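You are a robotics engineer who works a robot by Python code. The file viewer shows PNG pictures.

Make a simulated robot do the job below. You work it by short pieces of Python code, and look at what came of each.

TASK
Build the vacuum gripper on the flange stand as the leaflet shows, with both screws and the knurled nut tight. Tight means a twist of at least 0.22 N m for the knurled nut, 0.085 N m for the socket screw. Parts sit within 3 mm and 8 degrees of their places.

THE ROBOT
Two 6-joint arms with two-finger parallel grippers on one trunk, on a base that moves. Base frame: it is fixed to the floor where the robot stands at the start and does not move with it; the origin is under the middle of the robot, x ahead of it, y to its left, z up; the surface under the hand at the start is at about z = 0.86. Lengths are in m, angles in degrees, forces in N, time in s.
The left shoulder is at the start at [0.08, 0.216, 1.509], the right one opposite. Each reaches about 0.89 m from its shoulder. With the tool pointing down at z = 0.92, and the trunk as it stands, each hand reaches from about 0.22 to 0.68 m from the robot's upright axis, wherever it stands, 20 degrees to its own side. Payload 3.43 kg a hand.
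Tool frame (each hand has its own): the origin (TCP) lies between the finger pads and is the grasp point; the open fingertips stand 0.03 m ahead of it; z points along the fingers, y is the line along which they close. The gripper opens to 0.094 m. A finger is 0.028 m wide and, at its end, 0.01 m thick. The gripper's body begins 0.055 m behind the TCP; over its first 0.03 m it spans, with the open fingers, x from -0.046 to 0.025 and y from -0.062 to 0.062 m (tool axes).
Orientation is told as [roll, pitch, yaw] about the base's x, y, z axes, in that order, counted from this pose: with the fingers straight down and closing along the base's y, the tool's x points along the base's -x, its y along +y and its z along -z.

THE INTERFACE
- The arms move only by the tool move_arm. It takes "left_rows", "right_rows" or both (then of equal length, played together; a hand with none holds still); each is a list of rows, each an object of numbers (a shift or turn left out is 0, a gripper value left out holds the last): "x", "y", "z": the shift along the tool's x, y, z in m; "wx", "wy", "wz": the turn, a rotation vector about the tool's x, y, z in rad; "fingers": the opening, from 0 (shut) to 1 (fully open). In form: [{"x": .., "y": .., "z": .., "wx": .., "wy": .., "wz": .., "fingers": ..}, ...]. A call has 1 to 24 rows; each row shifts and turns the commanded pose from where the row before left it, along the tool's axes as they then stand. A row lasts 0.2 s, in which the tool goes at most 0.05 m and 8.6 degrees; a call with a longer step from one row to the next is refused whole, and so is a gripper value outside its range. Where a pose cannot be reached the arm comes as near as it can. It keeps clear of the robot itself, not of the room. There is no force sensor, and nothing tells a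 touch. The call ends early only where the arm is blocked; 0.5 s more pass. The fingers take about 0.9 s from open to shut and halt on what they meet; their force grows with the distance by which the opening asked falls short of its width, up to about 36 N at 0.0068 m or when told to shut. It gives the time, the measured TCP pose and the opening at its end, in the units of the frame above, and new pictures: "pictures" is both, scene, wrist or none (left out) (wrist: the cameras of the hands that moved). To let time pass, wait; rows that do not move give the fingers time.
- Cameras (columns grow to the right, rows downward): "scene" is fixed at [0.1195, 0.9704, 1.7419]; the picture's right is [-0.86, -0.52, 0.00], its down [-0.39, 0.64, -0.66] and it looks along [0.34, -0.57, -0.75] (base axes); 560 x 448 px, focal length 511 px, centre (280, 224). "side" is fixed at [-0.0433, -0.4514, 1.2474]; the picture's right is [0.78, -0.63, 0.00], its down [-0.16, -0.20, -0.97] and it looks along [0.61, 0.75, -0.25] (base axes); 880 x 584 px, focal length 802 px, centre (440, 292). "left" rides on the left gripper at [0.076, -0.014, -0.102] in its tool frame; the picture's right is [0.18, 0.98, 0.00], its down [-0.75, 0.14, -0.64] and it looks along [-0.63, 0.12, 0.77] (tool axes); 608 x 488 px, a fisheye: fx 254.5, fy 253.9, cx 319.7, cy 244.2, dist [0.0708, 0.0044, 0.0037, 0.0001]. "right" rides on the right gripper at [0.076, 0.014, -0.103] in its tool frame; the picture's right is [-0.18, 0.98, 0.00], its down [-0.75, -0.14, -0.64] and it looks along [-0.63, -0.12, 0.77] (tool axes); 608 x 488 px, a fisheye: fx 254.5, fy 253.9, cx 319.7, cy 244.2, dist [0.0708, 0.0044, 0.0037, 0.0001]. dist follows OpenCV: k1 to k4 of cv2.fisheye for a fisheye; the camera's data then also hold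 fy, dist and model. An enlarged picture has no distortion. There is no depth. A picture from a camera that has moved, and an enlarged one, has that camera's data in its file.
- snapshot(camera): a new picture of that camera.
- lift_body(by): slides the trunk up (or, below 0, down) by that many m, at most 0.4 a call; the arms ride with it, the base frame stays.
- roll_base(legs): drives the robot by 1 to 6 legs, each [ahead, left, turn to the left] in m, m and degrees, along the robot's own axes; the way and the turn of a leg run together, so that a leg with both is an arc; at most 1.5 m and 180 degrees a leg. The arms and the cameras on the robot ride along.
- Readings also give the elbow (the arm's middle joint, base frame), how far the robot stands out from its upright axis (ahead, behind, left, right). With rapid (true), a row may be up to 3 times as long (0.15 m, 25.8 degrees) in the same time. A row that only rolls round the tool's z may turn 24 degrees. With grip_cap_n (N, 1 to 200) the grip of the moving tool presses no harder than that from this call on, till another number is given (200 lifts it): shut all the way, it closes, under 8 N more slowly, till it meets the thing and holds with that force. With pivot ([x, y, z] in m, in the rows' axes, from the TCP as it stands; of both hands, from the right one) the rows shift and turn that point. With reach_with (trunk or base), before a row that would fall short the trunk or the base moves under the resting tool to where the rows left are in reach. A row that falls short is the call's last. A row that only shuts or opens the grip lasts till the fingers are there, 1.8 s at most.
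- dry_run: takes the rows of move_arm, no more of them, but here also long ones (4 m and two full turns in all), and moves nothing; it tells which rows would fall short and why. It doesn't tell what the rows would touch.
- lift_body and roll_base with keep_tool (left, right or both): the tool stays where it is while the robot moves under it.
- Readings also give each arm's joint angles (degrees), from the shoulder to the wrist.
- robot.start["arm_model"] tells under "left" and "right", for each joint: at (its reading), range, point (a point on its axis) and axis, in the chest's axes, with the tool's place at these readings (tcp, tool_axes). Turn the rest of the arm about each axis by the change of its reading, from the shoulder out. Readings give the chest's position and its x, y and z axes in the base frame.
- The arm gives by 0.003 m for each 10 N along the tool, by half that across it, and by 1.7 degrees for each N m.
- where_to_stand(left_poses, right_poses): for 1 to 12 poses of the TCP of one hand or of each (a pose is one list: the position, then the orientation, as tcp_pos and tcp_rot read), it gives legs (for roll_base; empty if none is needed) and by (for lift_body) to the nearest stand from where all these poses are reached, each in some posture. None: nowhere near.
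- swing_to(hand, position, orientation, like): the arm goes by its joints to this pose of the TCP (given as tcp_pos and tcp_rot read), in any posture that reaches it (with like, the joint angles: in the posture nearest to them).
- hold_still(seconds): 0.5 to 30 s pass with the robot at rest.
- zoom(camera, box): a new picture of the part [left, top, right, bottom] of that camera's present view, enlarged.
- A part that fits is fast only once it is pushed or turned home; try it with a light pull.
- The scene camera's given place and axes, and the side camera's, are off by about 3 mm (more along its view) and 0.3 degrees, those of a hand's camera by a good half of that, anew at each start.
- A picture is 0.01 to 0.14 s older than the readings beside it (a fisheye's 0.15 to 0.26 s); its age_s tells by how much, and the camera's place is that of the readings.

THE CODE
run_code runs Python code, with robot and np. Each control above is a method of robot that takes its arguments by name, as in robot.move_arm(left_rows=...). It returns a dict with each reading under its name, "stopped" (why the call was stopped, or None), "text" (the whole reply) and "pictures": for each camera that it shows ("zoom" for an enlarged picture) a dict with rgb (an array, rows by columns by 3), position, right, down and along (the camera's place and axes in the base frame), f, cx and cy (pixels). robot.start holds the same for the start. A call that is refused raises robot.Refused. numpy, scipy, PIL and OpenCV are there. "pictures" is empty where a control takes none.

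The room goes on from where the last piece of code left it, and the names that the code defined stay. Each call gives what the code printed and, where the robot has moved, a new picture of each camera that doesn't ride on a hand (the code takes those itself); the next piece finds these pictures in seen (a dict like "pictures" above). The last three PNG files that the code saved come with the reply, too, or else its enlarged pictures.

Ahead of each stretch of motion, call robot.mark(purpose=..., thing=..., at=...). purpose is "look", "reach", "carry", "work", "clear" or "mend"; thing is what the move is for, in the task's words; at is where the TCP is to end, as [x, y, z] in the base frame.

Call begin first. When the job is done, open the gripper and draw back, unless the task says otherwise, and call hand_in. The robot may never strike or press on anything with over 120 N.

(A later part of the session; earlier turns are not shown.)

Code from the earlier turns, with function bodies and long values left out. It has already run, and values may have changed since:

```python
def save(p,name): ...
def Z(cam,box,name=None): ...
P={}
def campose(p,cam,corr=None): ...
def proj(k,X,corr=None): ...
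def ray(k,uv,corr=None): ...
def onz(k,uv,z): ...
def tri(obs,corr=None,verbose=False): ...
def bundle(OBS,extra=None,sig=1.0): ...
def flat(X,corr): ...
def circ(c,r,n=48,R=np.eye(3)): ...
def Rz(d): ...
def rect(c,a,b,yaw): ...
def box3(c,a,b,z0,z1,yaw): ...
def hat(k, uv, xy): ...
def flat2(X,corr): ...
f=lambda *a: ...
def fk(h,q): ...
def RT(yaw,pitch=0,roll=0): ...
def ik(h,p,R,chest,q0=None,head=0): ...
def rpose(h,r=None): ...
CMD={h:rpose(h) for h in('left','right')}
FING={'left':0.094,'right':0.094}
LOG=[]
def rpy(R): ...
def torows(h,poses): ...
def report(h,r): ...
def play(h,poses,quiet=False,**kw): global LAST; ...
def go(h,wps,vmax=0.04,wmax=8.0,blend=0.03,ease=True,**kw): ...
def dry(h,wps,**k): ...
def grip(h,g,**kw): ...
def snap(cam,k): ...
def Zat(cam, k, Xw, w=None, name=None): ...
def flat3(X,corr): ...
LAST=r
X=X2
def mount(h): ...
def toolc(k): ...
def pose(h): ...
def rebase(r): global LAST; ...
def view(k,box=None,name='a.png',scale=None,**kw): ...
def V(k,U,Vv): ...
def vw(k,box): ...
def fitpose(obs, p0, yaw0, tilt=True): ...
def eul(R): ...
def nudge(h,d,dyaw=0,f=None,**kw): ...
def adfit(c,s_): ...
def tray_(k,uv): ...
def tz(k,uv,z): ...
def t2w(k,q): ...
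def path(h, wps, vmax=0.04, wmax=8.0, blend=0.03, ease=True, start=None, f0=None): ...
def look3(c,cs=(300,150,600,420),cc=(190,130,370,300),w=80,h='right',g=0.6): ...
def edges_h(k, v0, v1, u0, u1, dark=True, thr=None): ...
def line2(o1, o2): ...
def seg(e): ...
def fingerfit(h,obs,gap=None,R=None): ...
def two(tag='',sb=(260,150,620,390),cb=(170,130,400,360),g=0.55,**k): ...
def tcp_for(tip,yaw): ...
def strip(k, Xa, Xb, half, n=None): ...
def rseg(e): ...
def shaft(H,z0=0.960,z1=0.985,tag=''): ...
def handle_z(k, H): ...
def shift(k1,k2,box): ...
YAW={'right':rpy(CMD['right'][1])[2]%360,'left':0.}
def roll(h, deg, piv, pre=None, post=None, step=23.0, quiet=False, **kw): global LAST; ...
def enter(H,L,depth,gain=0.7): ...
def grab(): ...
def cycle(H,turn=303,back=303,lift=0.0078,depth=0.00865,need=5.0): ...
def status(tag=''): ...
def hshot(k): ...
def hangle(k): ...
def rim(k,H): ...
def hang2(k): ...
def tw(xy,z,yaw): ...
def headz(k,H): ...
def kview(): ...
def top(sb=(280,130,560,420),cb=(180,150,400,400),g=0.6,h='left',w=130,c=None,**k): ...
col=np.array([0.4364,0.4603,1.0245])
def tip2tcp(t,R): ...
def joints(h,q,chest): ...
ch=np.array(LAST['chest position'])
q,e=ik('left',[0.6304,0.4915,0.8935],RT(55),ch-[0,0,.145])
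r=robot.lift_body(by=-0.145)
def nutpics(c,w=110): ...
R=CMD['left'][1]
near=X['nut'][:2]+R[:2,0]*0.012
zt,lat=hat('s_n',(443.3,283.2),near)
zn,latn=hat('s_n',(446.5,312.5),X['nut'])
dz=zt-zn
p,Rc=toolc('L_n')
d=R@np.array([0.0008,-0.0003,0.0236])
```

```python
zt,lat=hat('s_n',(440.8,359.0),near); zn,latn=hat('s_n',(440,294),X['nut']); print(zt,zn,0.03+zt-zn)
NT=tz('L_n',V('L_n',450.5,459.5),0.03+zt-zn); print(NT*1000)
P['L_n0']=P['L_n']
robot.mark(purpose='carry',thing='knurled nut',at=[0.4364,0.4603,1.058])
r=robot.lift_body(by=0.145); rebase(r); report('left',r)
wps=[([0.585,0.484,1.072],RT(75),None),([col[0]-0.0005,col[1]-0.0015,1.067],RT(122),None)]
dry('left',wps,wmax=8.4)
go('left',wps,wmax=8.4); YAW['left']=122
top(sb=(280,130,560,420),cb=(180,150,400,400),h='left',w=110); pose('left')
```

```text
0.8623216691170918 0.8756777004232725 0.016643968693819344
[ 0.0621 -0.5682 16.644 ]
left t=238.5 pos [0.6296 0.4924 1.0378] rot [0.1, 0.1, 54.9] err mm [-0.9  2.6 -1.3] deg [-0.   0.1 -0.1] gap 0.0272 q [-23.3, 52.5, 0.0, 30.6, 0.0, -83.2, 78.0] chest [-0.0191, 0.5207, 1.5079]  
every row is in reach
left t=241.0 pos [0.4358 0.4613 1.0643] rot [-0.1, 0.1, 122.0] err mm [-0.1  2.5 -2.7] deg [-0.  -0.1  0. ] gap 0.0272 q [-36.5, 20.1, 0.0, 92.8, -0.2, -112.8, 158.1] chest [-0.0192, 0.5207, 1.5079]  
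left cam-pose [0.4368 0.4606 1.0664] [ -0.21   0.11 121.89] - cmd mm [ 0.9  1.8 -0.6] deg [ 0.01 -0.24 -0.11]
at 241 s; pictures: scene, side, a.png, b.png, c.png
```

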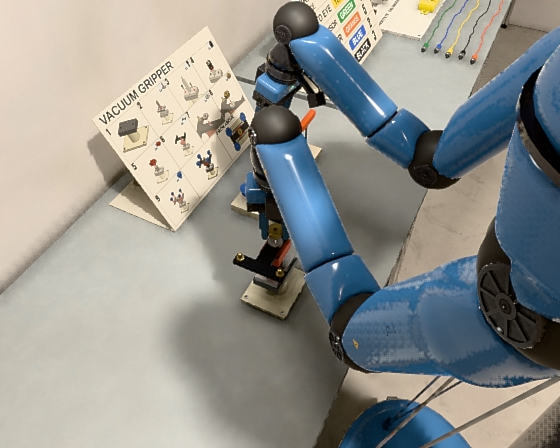

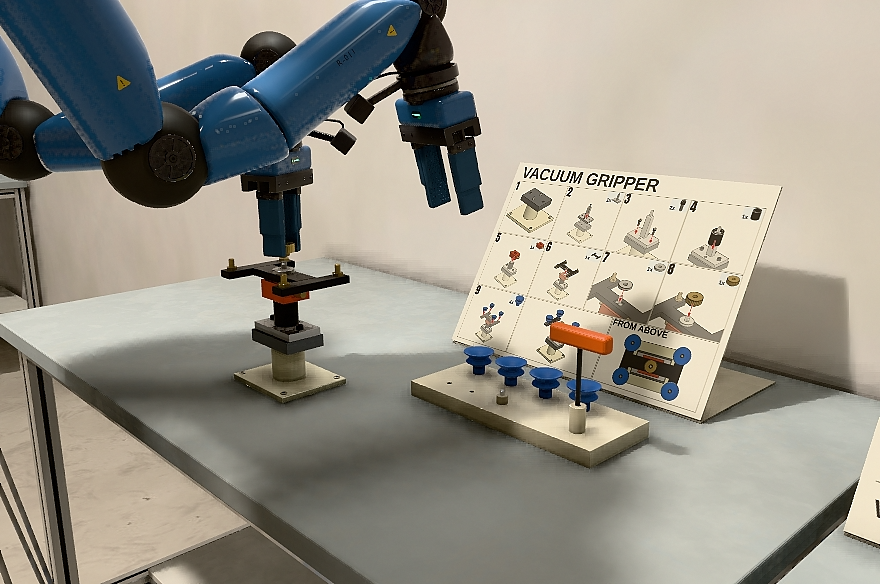

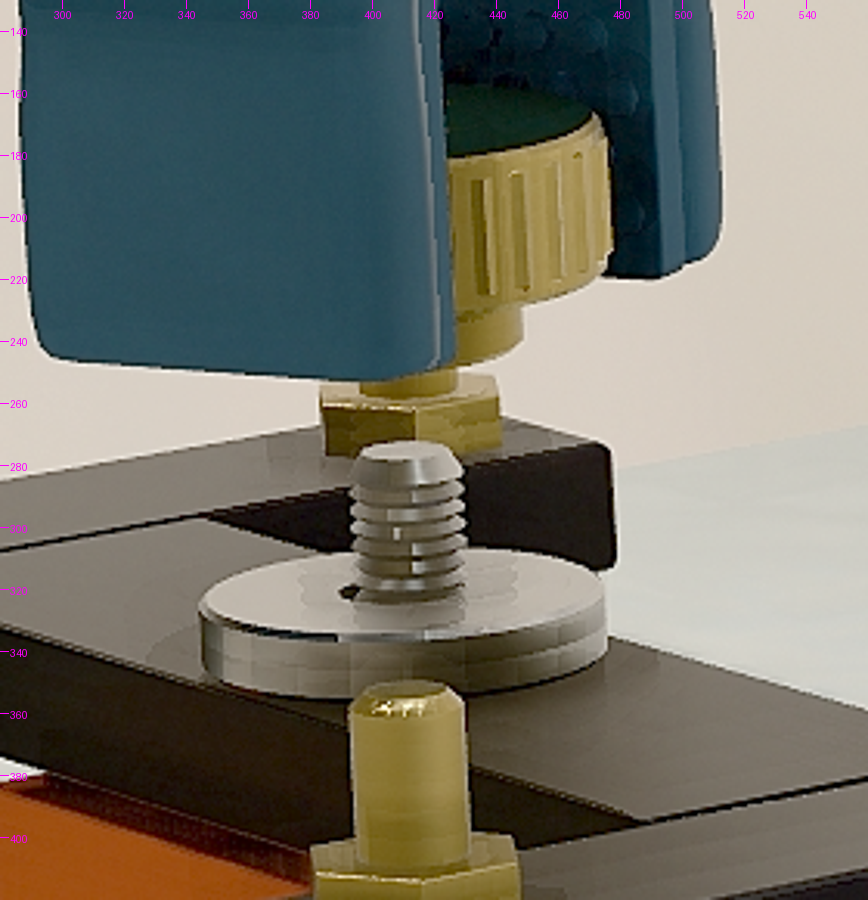

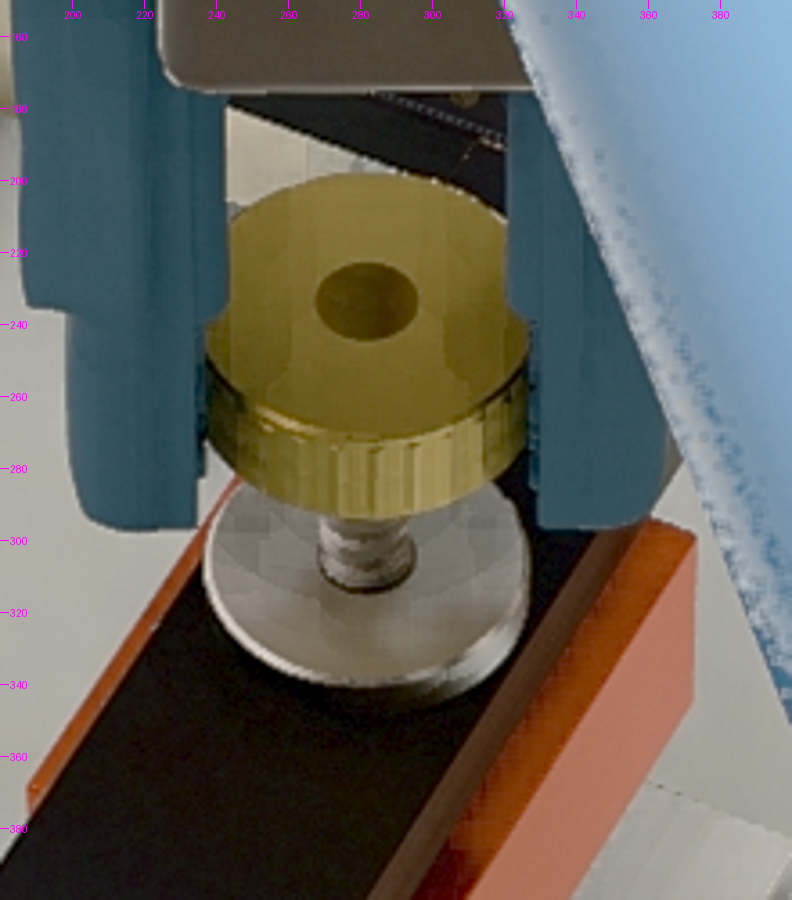

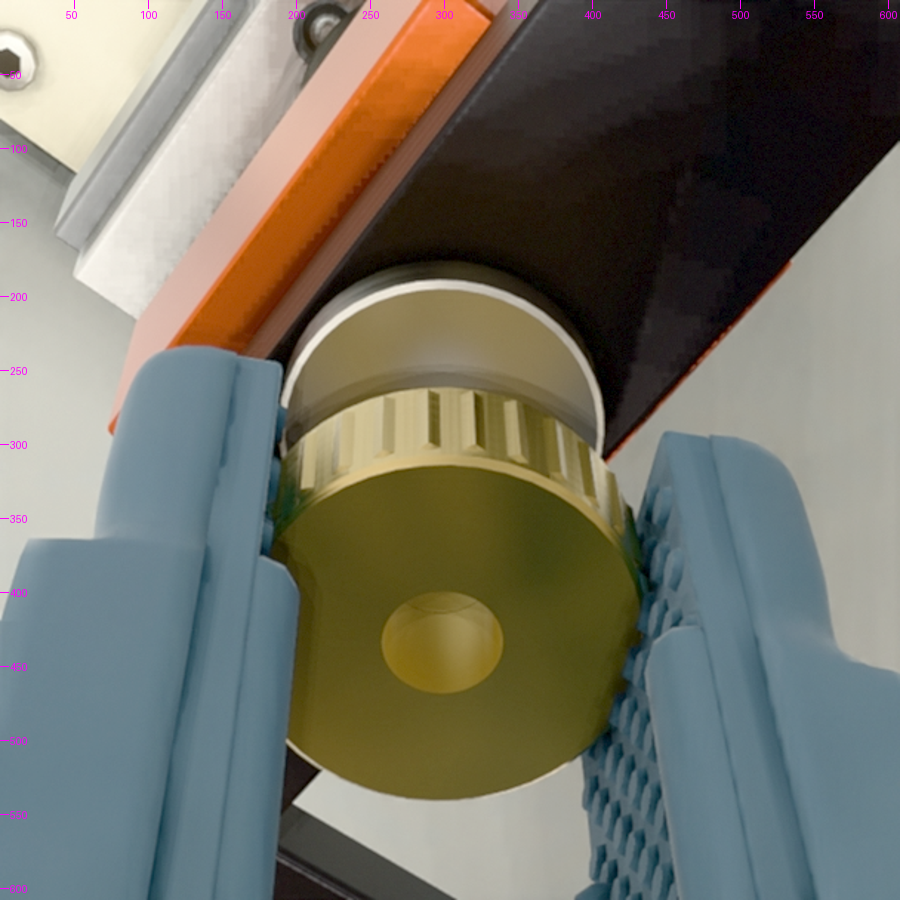

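```python
st=tri({'s_t':(410.3,275.3),'c_t':(281.3,281.9)},verbose=True)
nt=tri({'s_t':(404.4,168.5),'c_t':(281.7,233.4)},verbose=True); print((nt-st)*1000)
for r_,uv in [(0.01525,(477,195)),(0.009,(448.5,236))]:
    z,lat=hat('s_t',uv,st); print(z,(lat-r_)*1000)
print(hat('s_t',(410.3,275.3),st), hat('s_t',(475.5,330),st),hat('s_t',(345,332),st))
print(tz('L_t',V('L_t',442.5,642.5),NT[2])*1000)
```

```text
[0.4364 0.4601 1.0245] {'s_t': [0.1, -0.1], 'c_t': [0.1, 0.1]}
[0.4363 0.4602 1.048 ] {'s_t': [-0.5, 0.4], 'c_t': [-0.5, -0.8]}
[-0.1621  0.077  23.4411]
1.0416376421680726 -0.2229543092114334
1.0328407409208733 -0.466212558908918
(np.float64(1.0245112109829333), np.float64(-1.4643439132954745e-05)) (np.float64(1.011756988657547), np.float64(0.013290397121851155)) (np.float64(1.0126511518011294), np.float64(-0.014519441796429685))
[ 0.0268 -0.5452 16.644 ]
at 241 s; pictures: none, as the robot has not moved
```

```python
nudge('left',[0.0002,-0.0001,-0.0098],vmax=0.005)
top(sb=(300,170,520,380),cb=(200,190,380,370),h='left',w=110); pose('left')
```

```text
left t=242.0 pos [0.4355 0.4613 1.056 ] rot [-0.1, 0.1, 122.0] err mm [-0.6  2.6 -1.2] deg [-0.  -0.1  0. ] gap 0.0272 q [-36.6, 19.6, 0.0, 91.9, -0.2, -111.4, 158.1] chest [-0.0189, 0.5207, 1.5079]  
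left cam-pose [0.4361 0.4604 1.0567] [ -0.23   0.14 121.89] - cmd mm [-0.   1.7 -0.5] deg [ 0.   -0.27 -0.11]
at 242 s; pictures: scene, side, a.png, b.png, c.png
```

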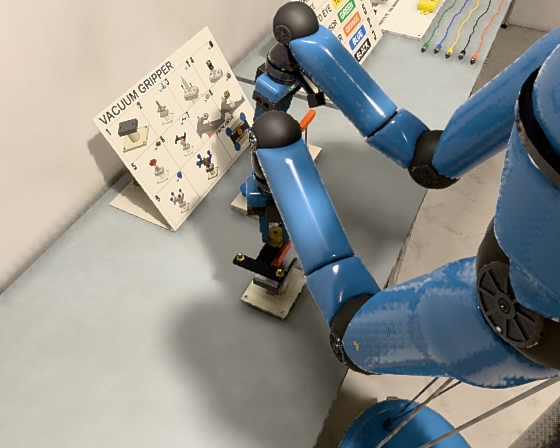

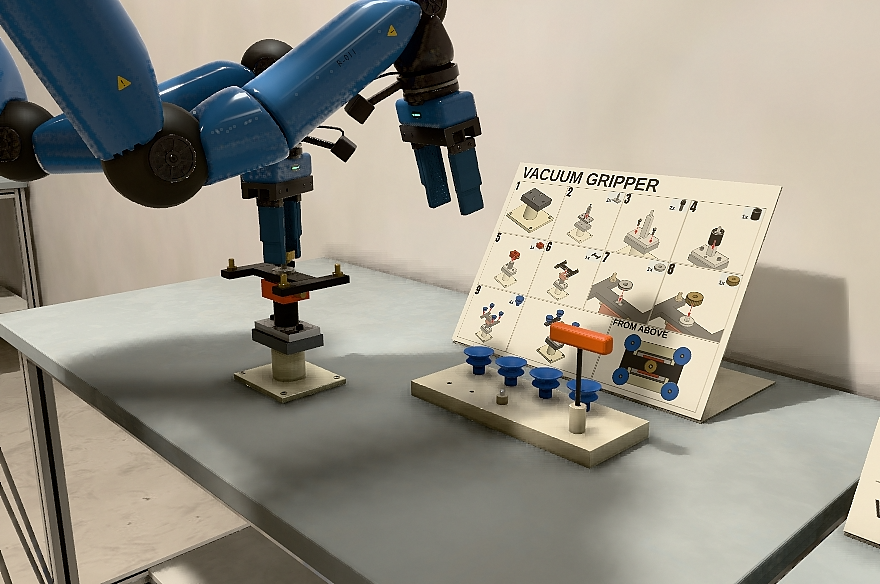

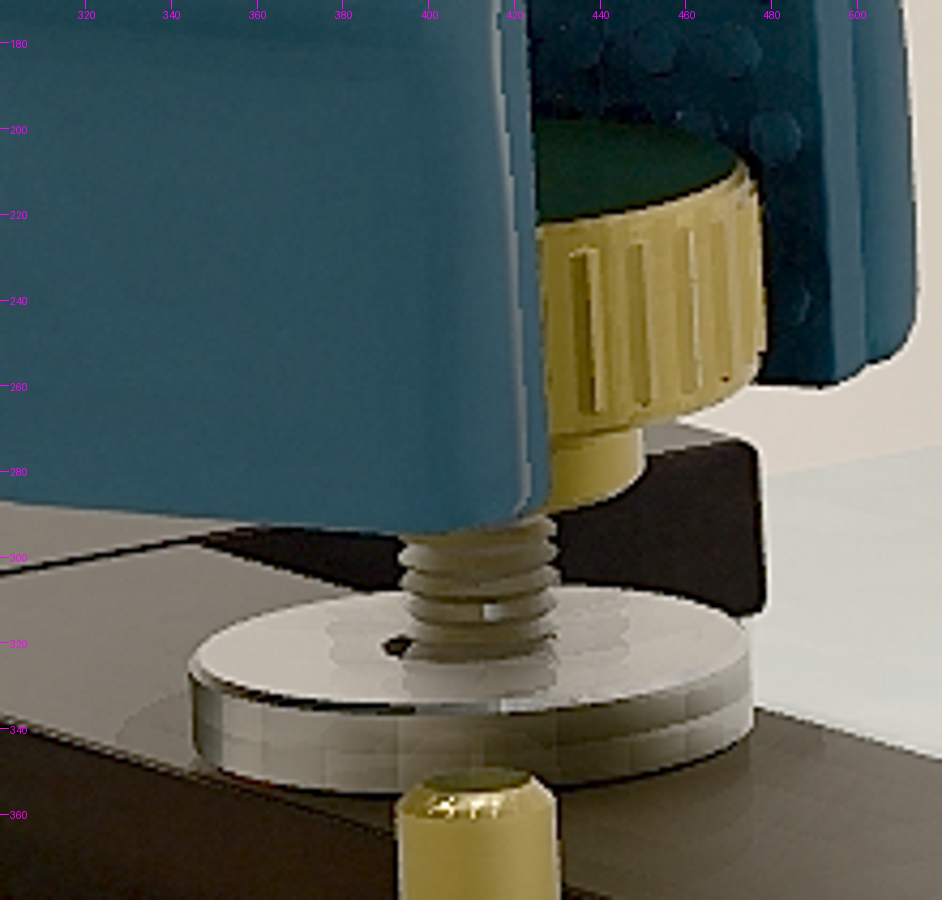

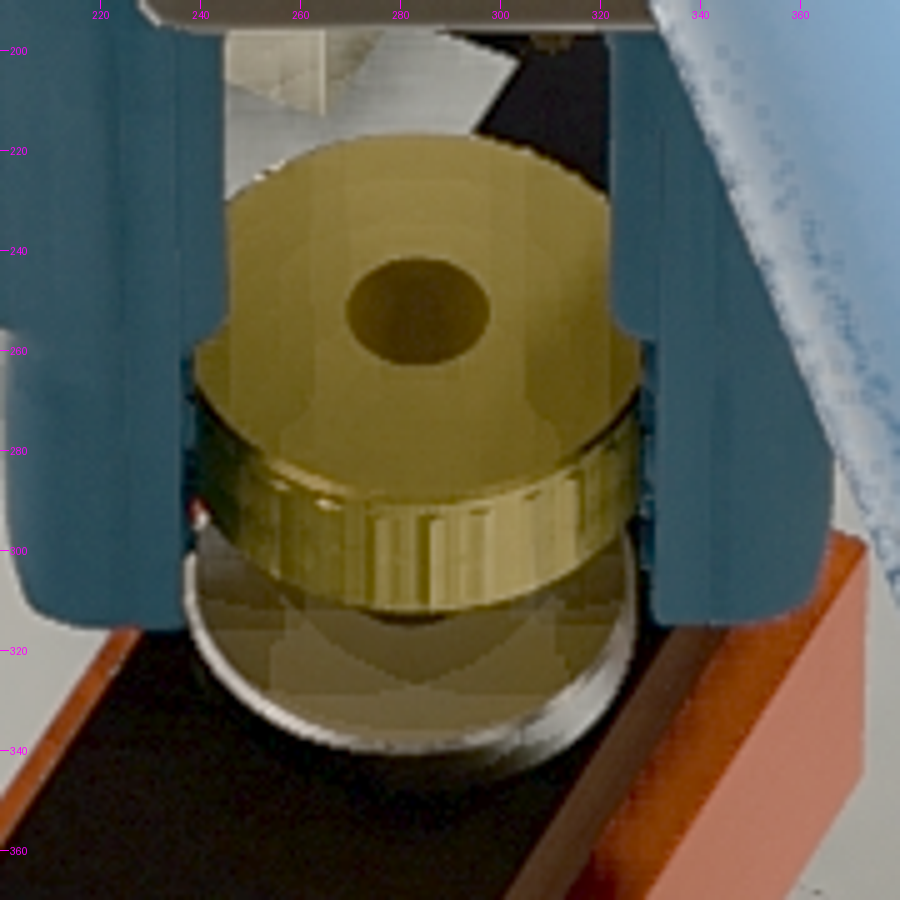

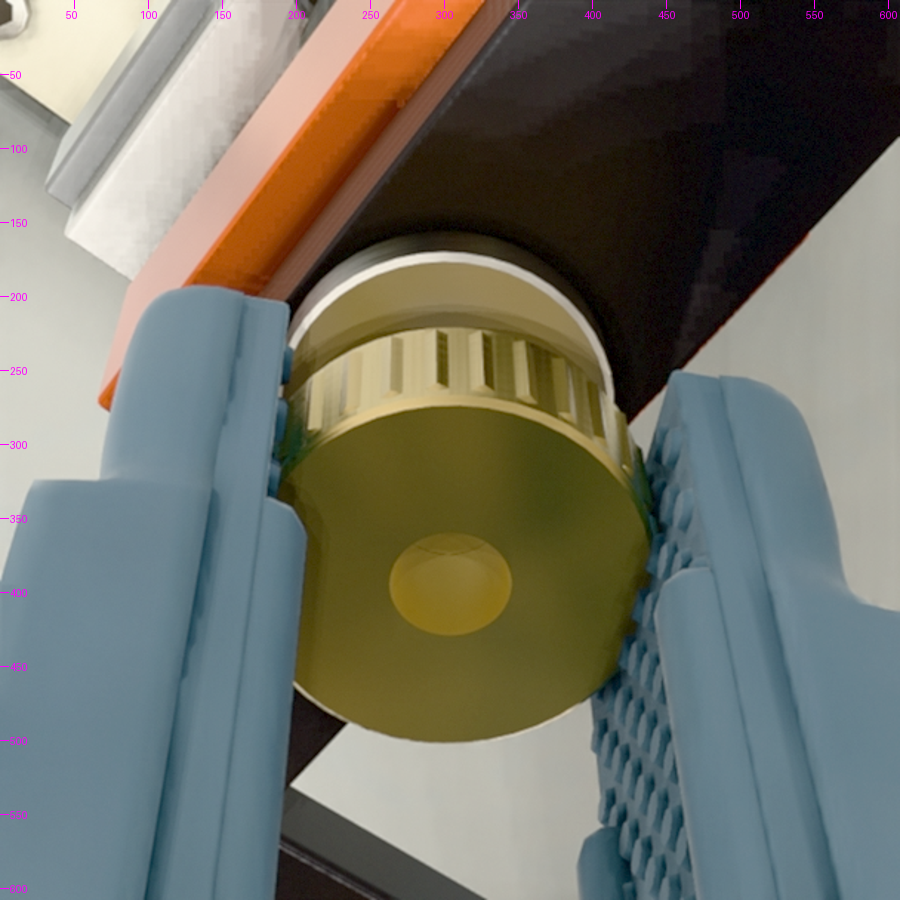

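```python
def nutshift(k0):
    return None
P['s_prev']=P['s_t']
nudge('left',[0.0005,0.0001,-0.002],vmax=0.005)
top(sb=(300,170,520,380),cb=(200,190,380,370),h='left',w=110); pose('left')
print(shift('s_prev','s_t',(430,215,480,275)), shift('s_prev','s_t',(300,270,420,296)))
```

```text
left t=242.5 pos [0.4363 0.4599 1.0535] rot [-0.2, 0.0, 121.7] err mm [-0.3  1.1 -1.7] deg [ 0.1 -0.2 -0.3] gap 0.0272 q [-36.5, 19.6, 0.0, 91.4, -0.2, -110.9, 158.0] chest [-0.019, 0.5207, 1.5079]  
left cam-pose [0.4355 0.4609 1.0535] [ -0.21   0.1  121.78] - cmd mm [-1.1  2.1 -1.7] deg [ 0.03 -0.23 -0.22]
(np.float32(2.0700684), np.float32(11.694946), 0.600507378578186) (np.float32(-89.11781), np.float32(73.04233), 0.6937339901924133)
at 243 s; pictures: scene, side, a.png, b.png, c.png
```

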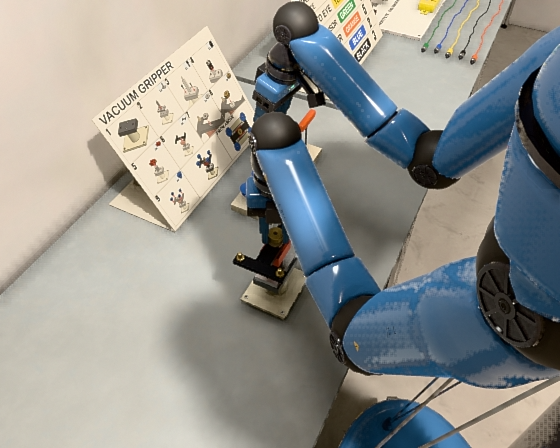

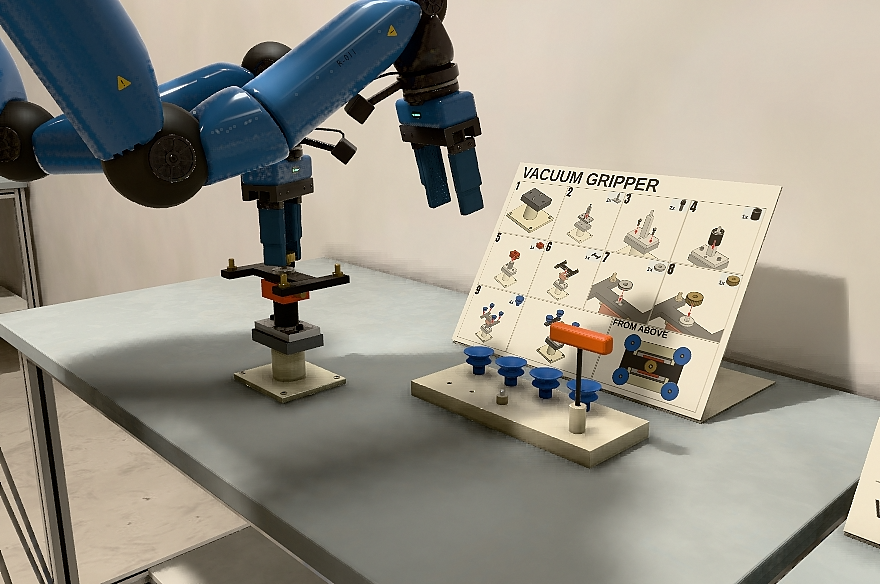

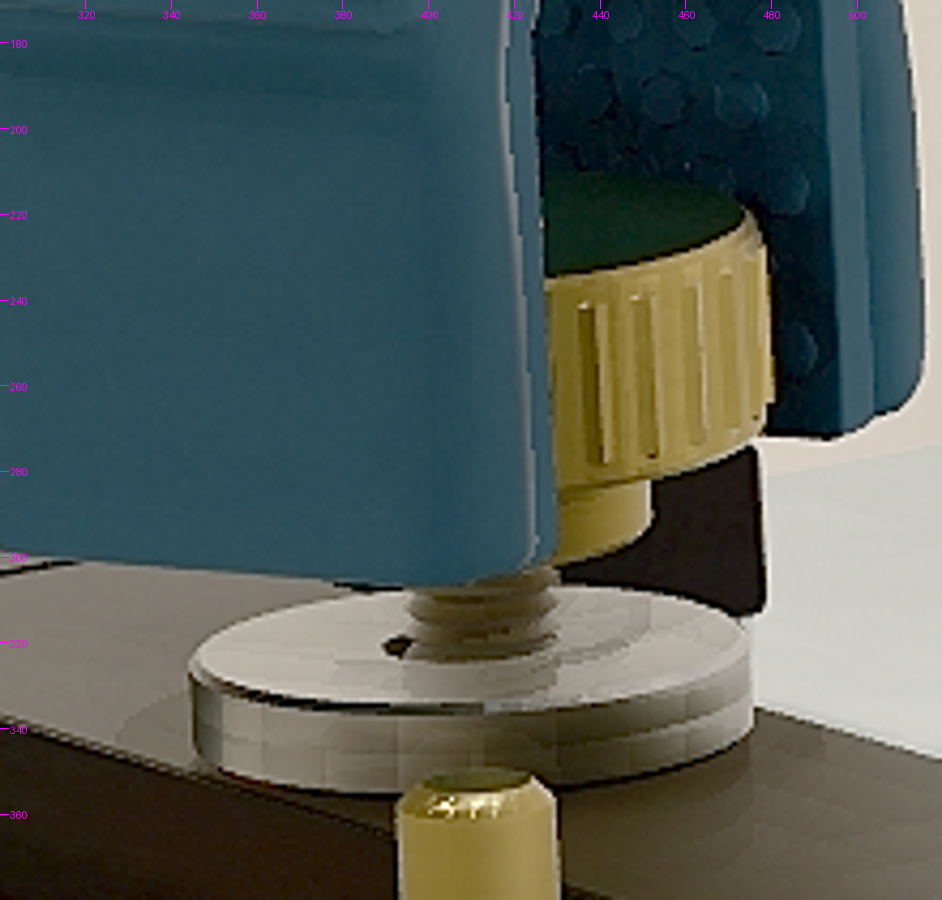

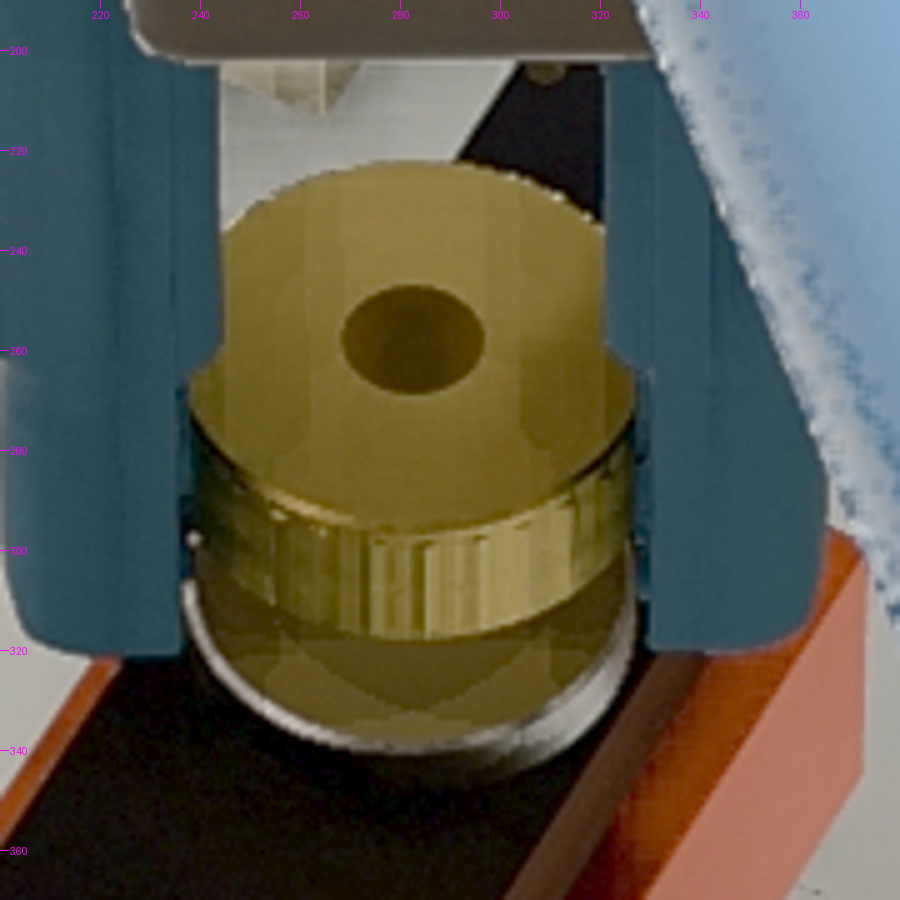

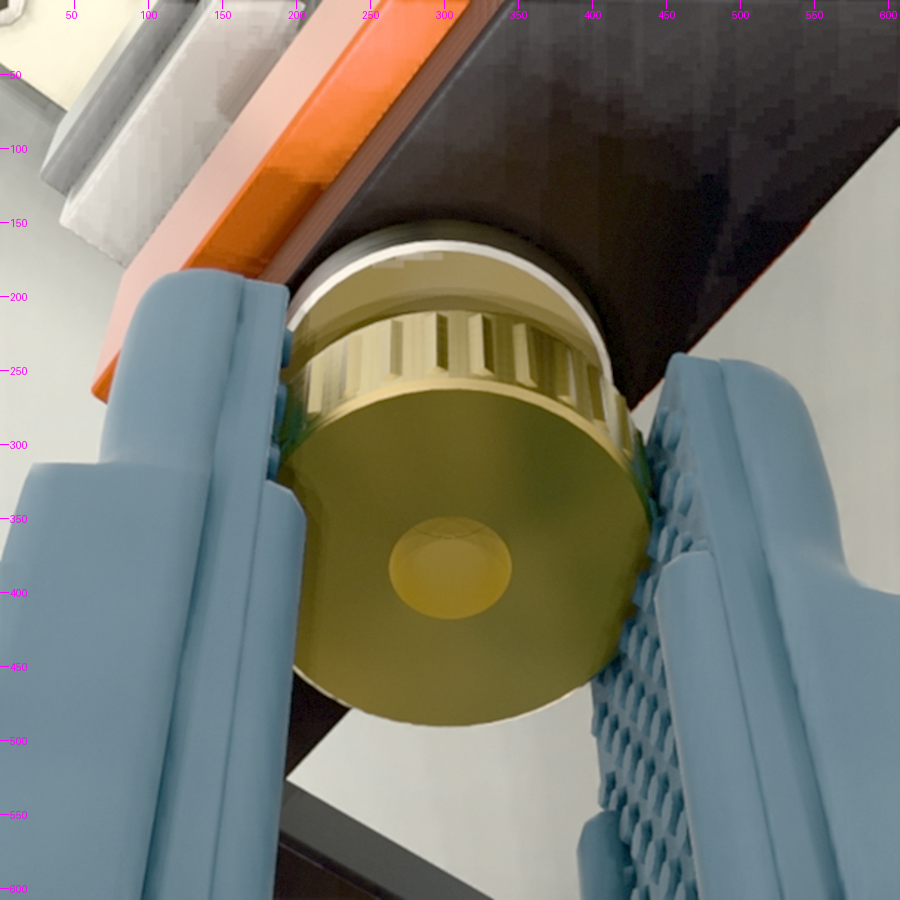

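```python
P['s_prev']=P['s_t']
nudge('left',[0.0001,0,-0.002],vmax=0.005)
top(sb=(300,170,520,380),cb=(200,190,380,370),h='left',w=110); pose('left')
print(shift('s_prev','s_t',(430,215,480,275)), shift('s_prev','s_t',(470,170,520,260)))
```

```text
left t=242.9 pos [0.436  0.4604 1.0519] rot [-0.1, 0.1, 121.9] err mm [-0.7  1.6 -1.3] deg [-0.  -0.1 -0.1] gap 0.0272 q [-36.5, 19.6, 0.0, 91.3, -0.2, -110.8, 158.0] chest [-0.019, 0.5208, 1.5079]  
left cam-pose [0.4353 0.4604 1.0527] [ -0.17   0.12 121.88] - cmd mm [-1.4  1.6 -0.5] deg [-0.02 -0.21 -0.12]
(np.float32(1.7938538), np.float32(3.2421112), 0.9413033127784729) (np.float32(1.783081), np.float32(4.75264), 0.9735122323036194)
at 243 s; pictures: scene, side, a.png, b.png, c.png
```

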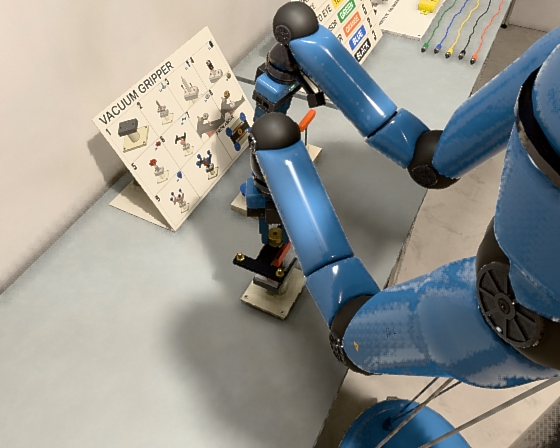

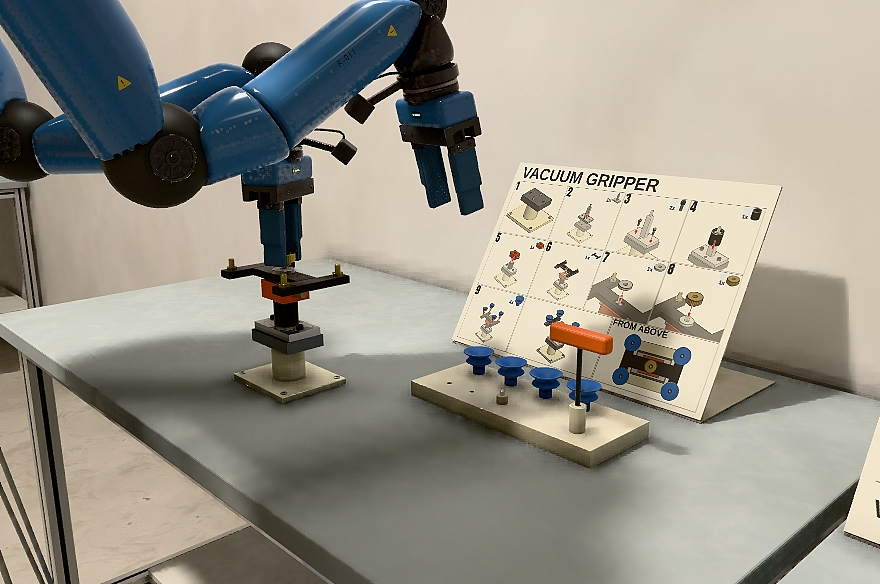

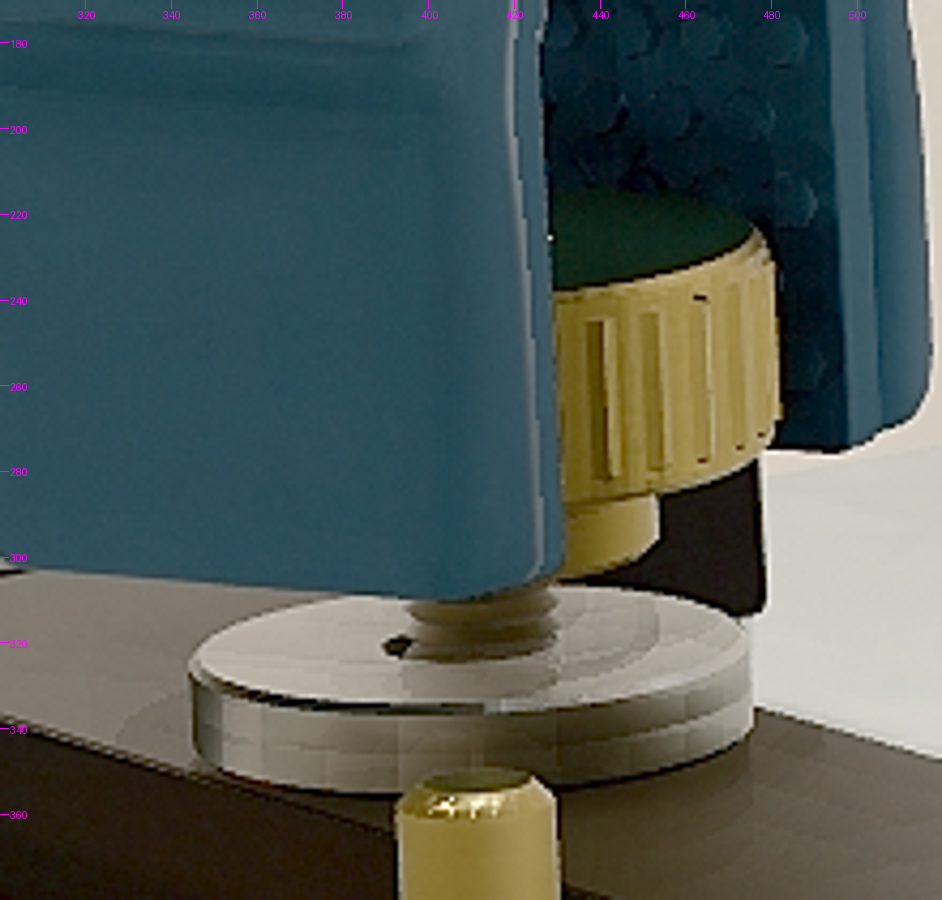

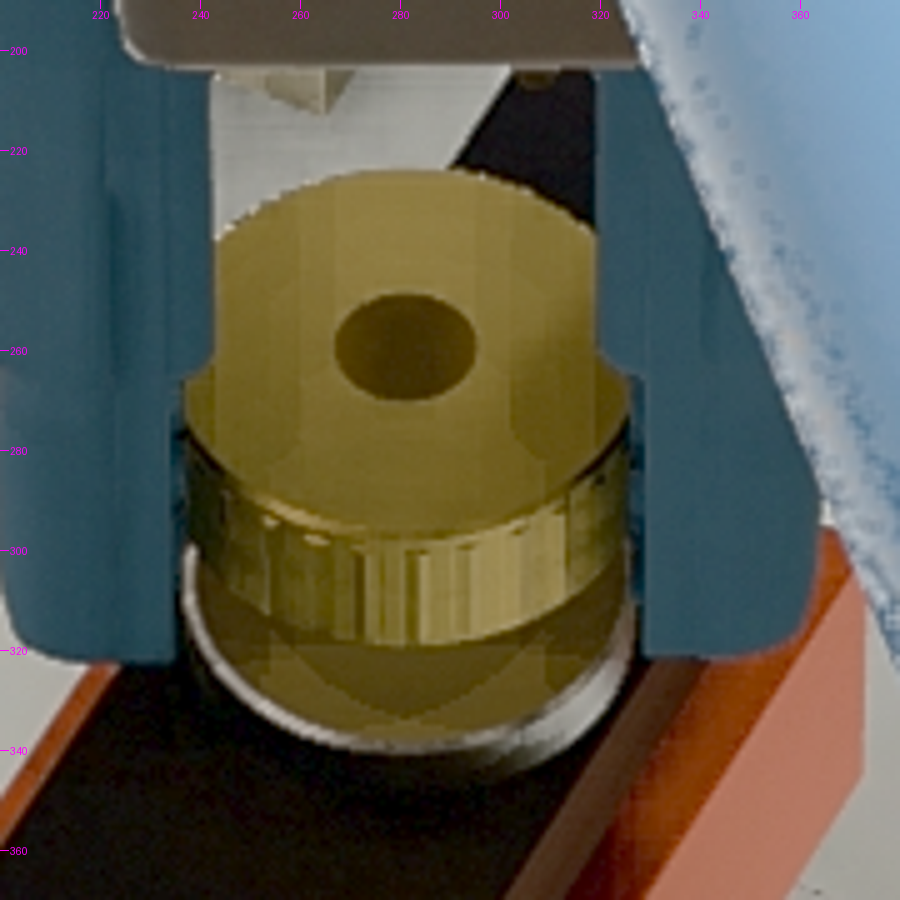

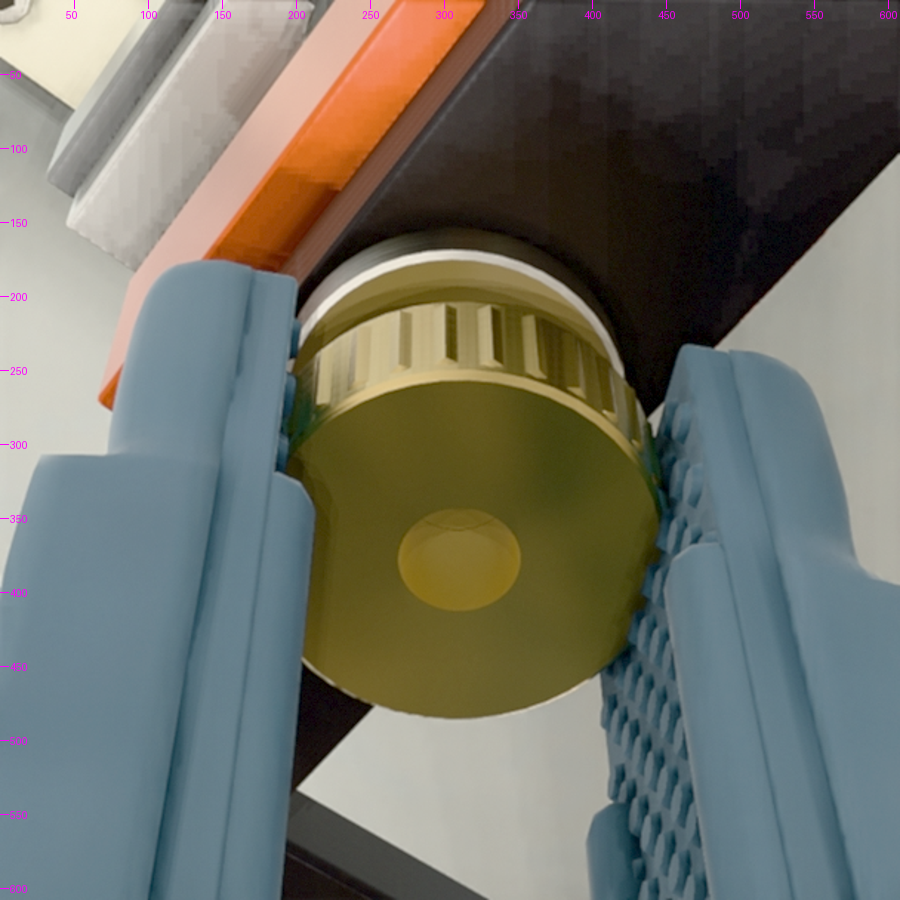

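```python
robot.mark(purpose='work',thing='knurled nut',at=[0.4364,0.4603,1.046])
def lstat(tag=''):
    r=LAST; e=(r['left_tcp_rot'][2]-YAW['left']+180)%360-180; q=r['left_joint angles']
    print(tag,'yaw %.0f lag %.1f jointlag %.1f gap %.4f pos'%(YAW['left'],e,(q[0]+q[6])-YAW['left'],r['left_finger_gap']),r['left_tcp_pos'],'cmd',np.round(CMD['left'][0],4))
lstat()
P['s_n0']=P['s_t']; P['L_n0']=P['L_t']
roll('left',322,[0.0005,0,0],pre=[0.0005]); lstat()
top(sb=(300,170,520,380),cb=(200,190,380,370),h='left',w=110)
```

```text
yaw 122 lag -0.1 jointlag -0.5 gap 0.0272 pos [0.436, 0.4604, 1.0519] cmd [0.4367 0.4588 1.0532]
left t=246.5 pos [0.436  0.4615 1.0505] rot [-0.1, 0.0, 159.9] err mm [-0.5  3.  -2.2] deg [ 0.1 -0.  -0.1] gap 0.0267 q [-36.5, 19.6, 0.0, 91.0, -0.1, -110.7, -164.0] chest [-0.0191, 0.5204, 1.5079]  
 yaw -200 lag -0.1 jointlag -0.5 gap 0.0267 pos [0.436, 0.4615, 1.0505] cmd [0.4365 0.4585 1.0527]
at 246 s; pictures: scene, side, a.png, b.png, c.png
```

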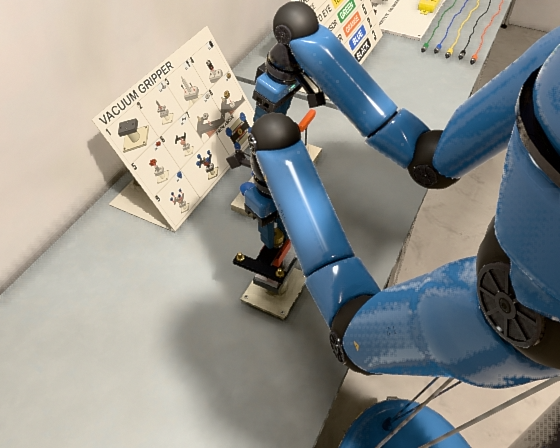

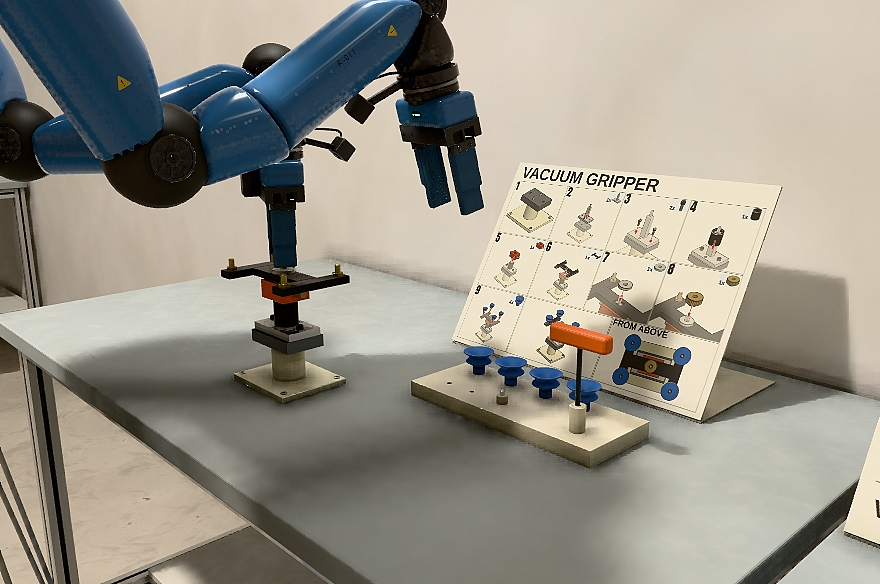

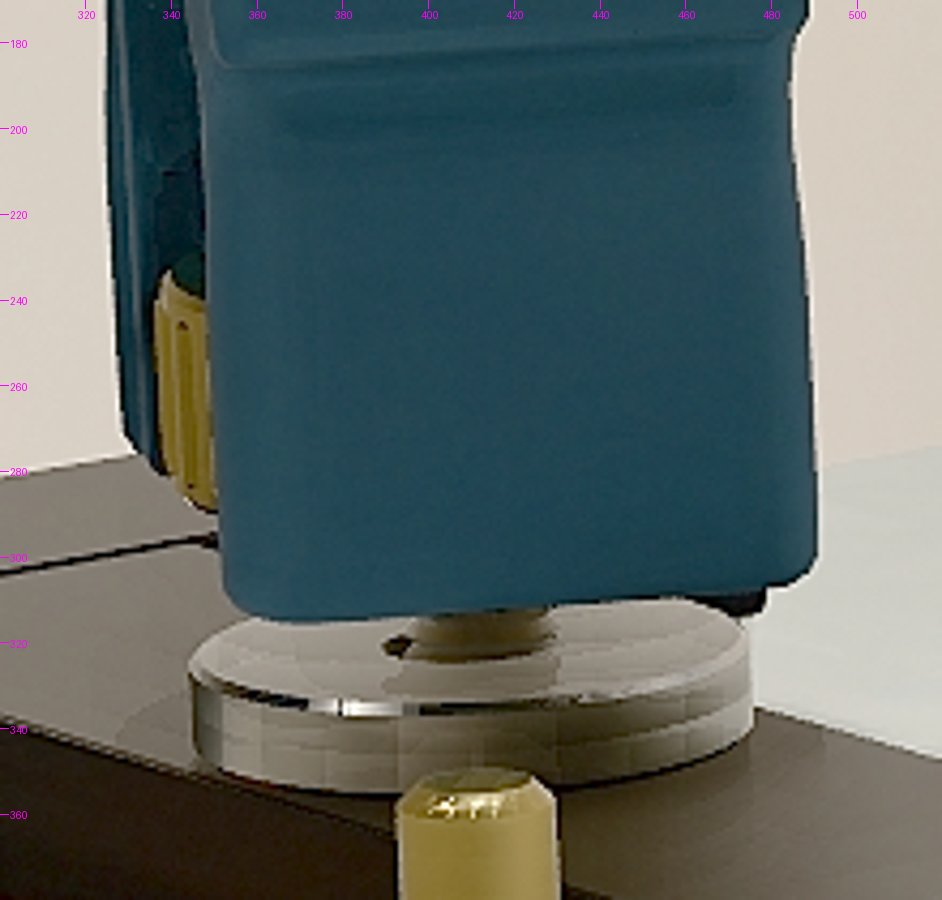

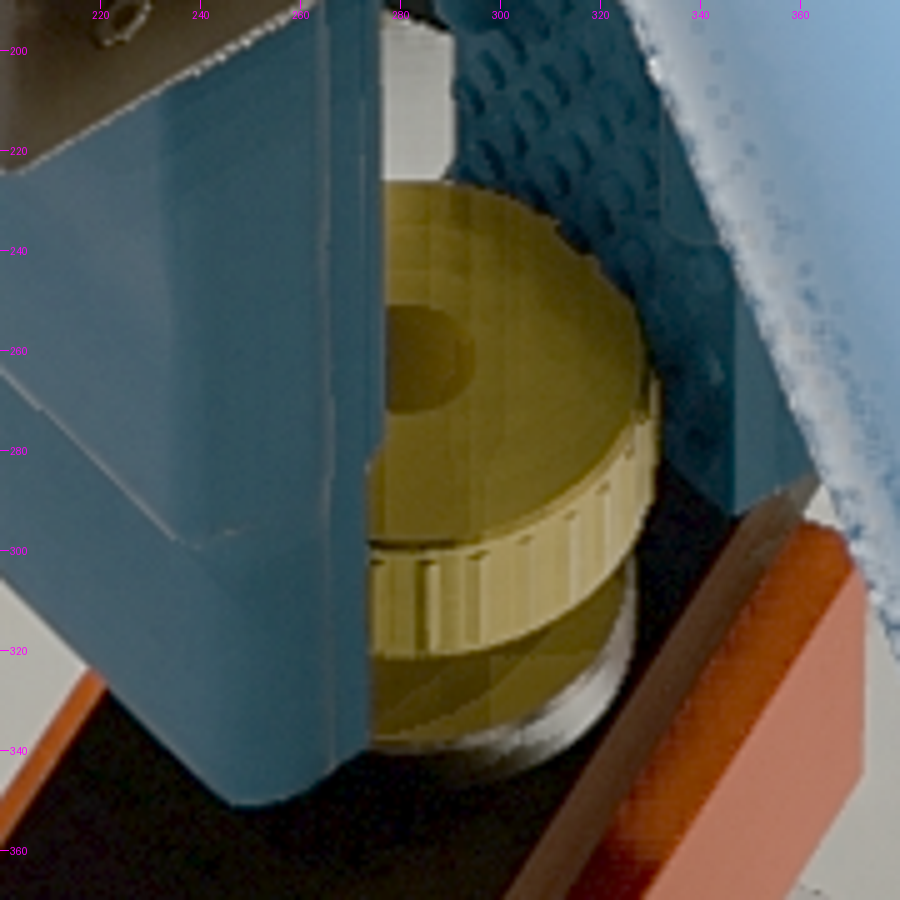

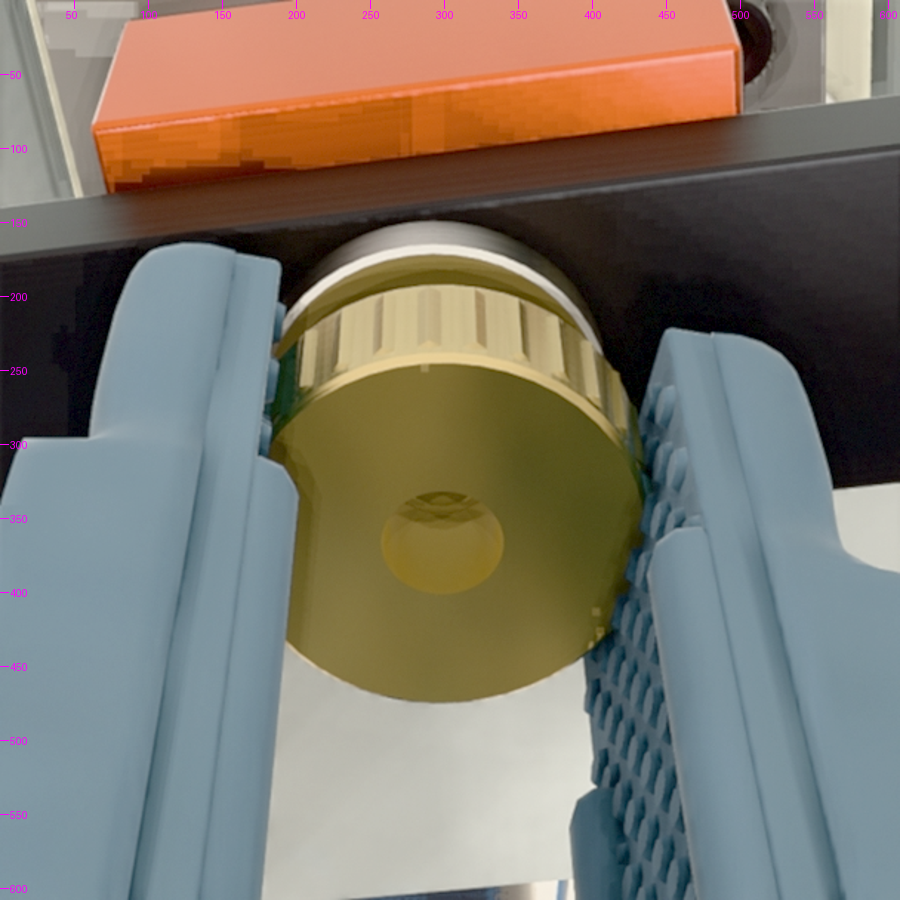

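```python
def stroke(deg,f=None,dz=0.0,piv=(0.0005,0,0),step=23.0,h='left',**kw):
    # finger order first, then a small shift along the tool, then a pure roll about the nut's axis
    global LAST
    n=int(np.ceil(abs(deg)/step+0.9)) if abs(deg)>step else 1
    w=np.ones(n)
    if n>2: w[0]=w[-1]=.55
    rows=[]
    if f is not None: rows.append({'fingers':float(f/0.094)}); FING[h]=f
    if dz: rows.append({'z':float(dz)})
    rows+=[{'wz':float(np.radians(deg*x/w.sum()))} for x in w]
    r=robot.move_arm(**{h+'_rows':rows},pivot=[float(v) for v in piv],**kw); LAST=r
    p,R=CMD[h]; c=p+R@np.array(piv)+R[:,2]*dz; R2=R@Rz(deg); CMD[h]=(c-R2@np.array(piv),R2); YAW[h]-=deg
    LOG.append((h,CMD[h],r))
    if r['stopped']: print(r['text']); raise RuntimeError('stopped')
    lstat('t=%.1f'%r['time']); return r
stroke(-322,f=0.039)
top(sb=(300,170,520,380),cb=(200,190,380,370),h='left',w=110)
print(shift('s_n0','s_t',(440,215,484,300)))
```

```text
t=250.7 yaw 122 lag 0.1 jointlag 0.0 gap 0.0390 pos [0.4355, 0.4619, 1.0525] cmd [0.4367 0.4588 1.0527]
(np.float32(0.31637573), np.float32(4.9760895), 0.886855959892273)
at 251 s; pictures: scene, side, a.png, b.png, c.png
```

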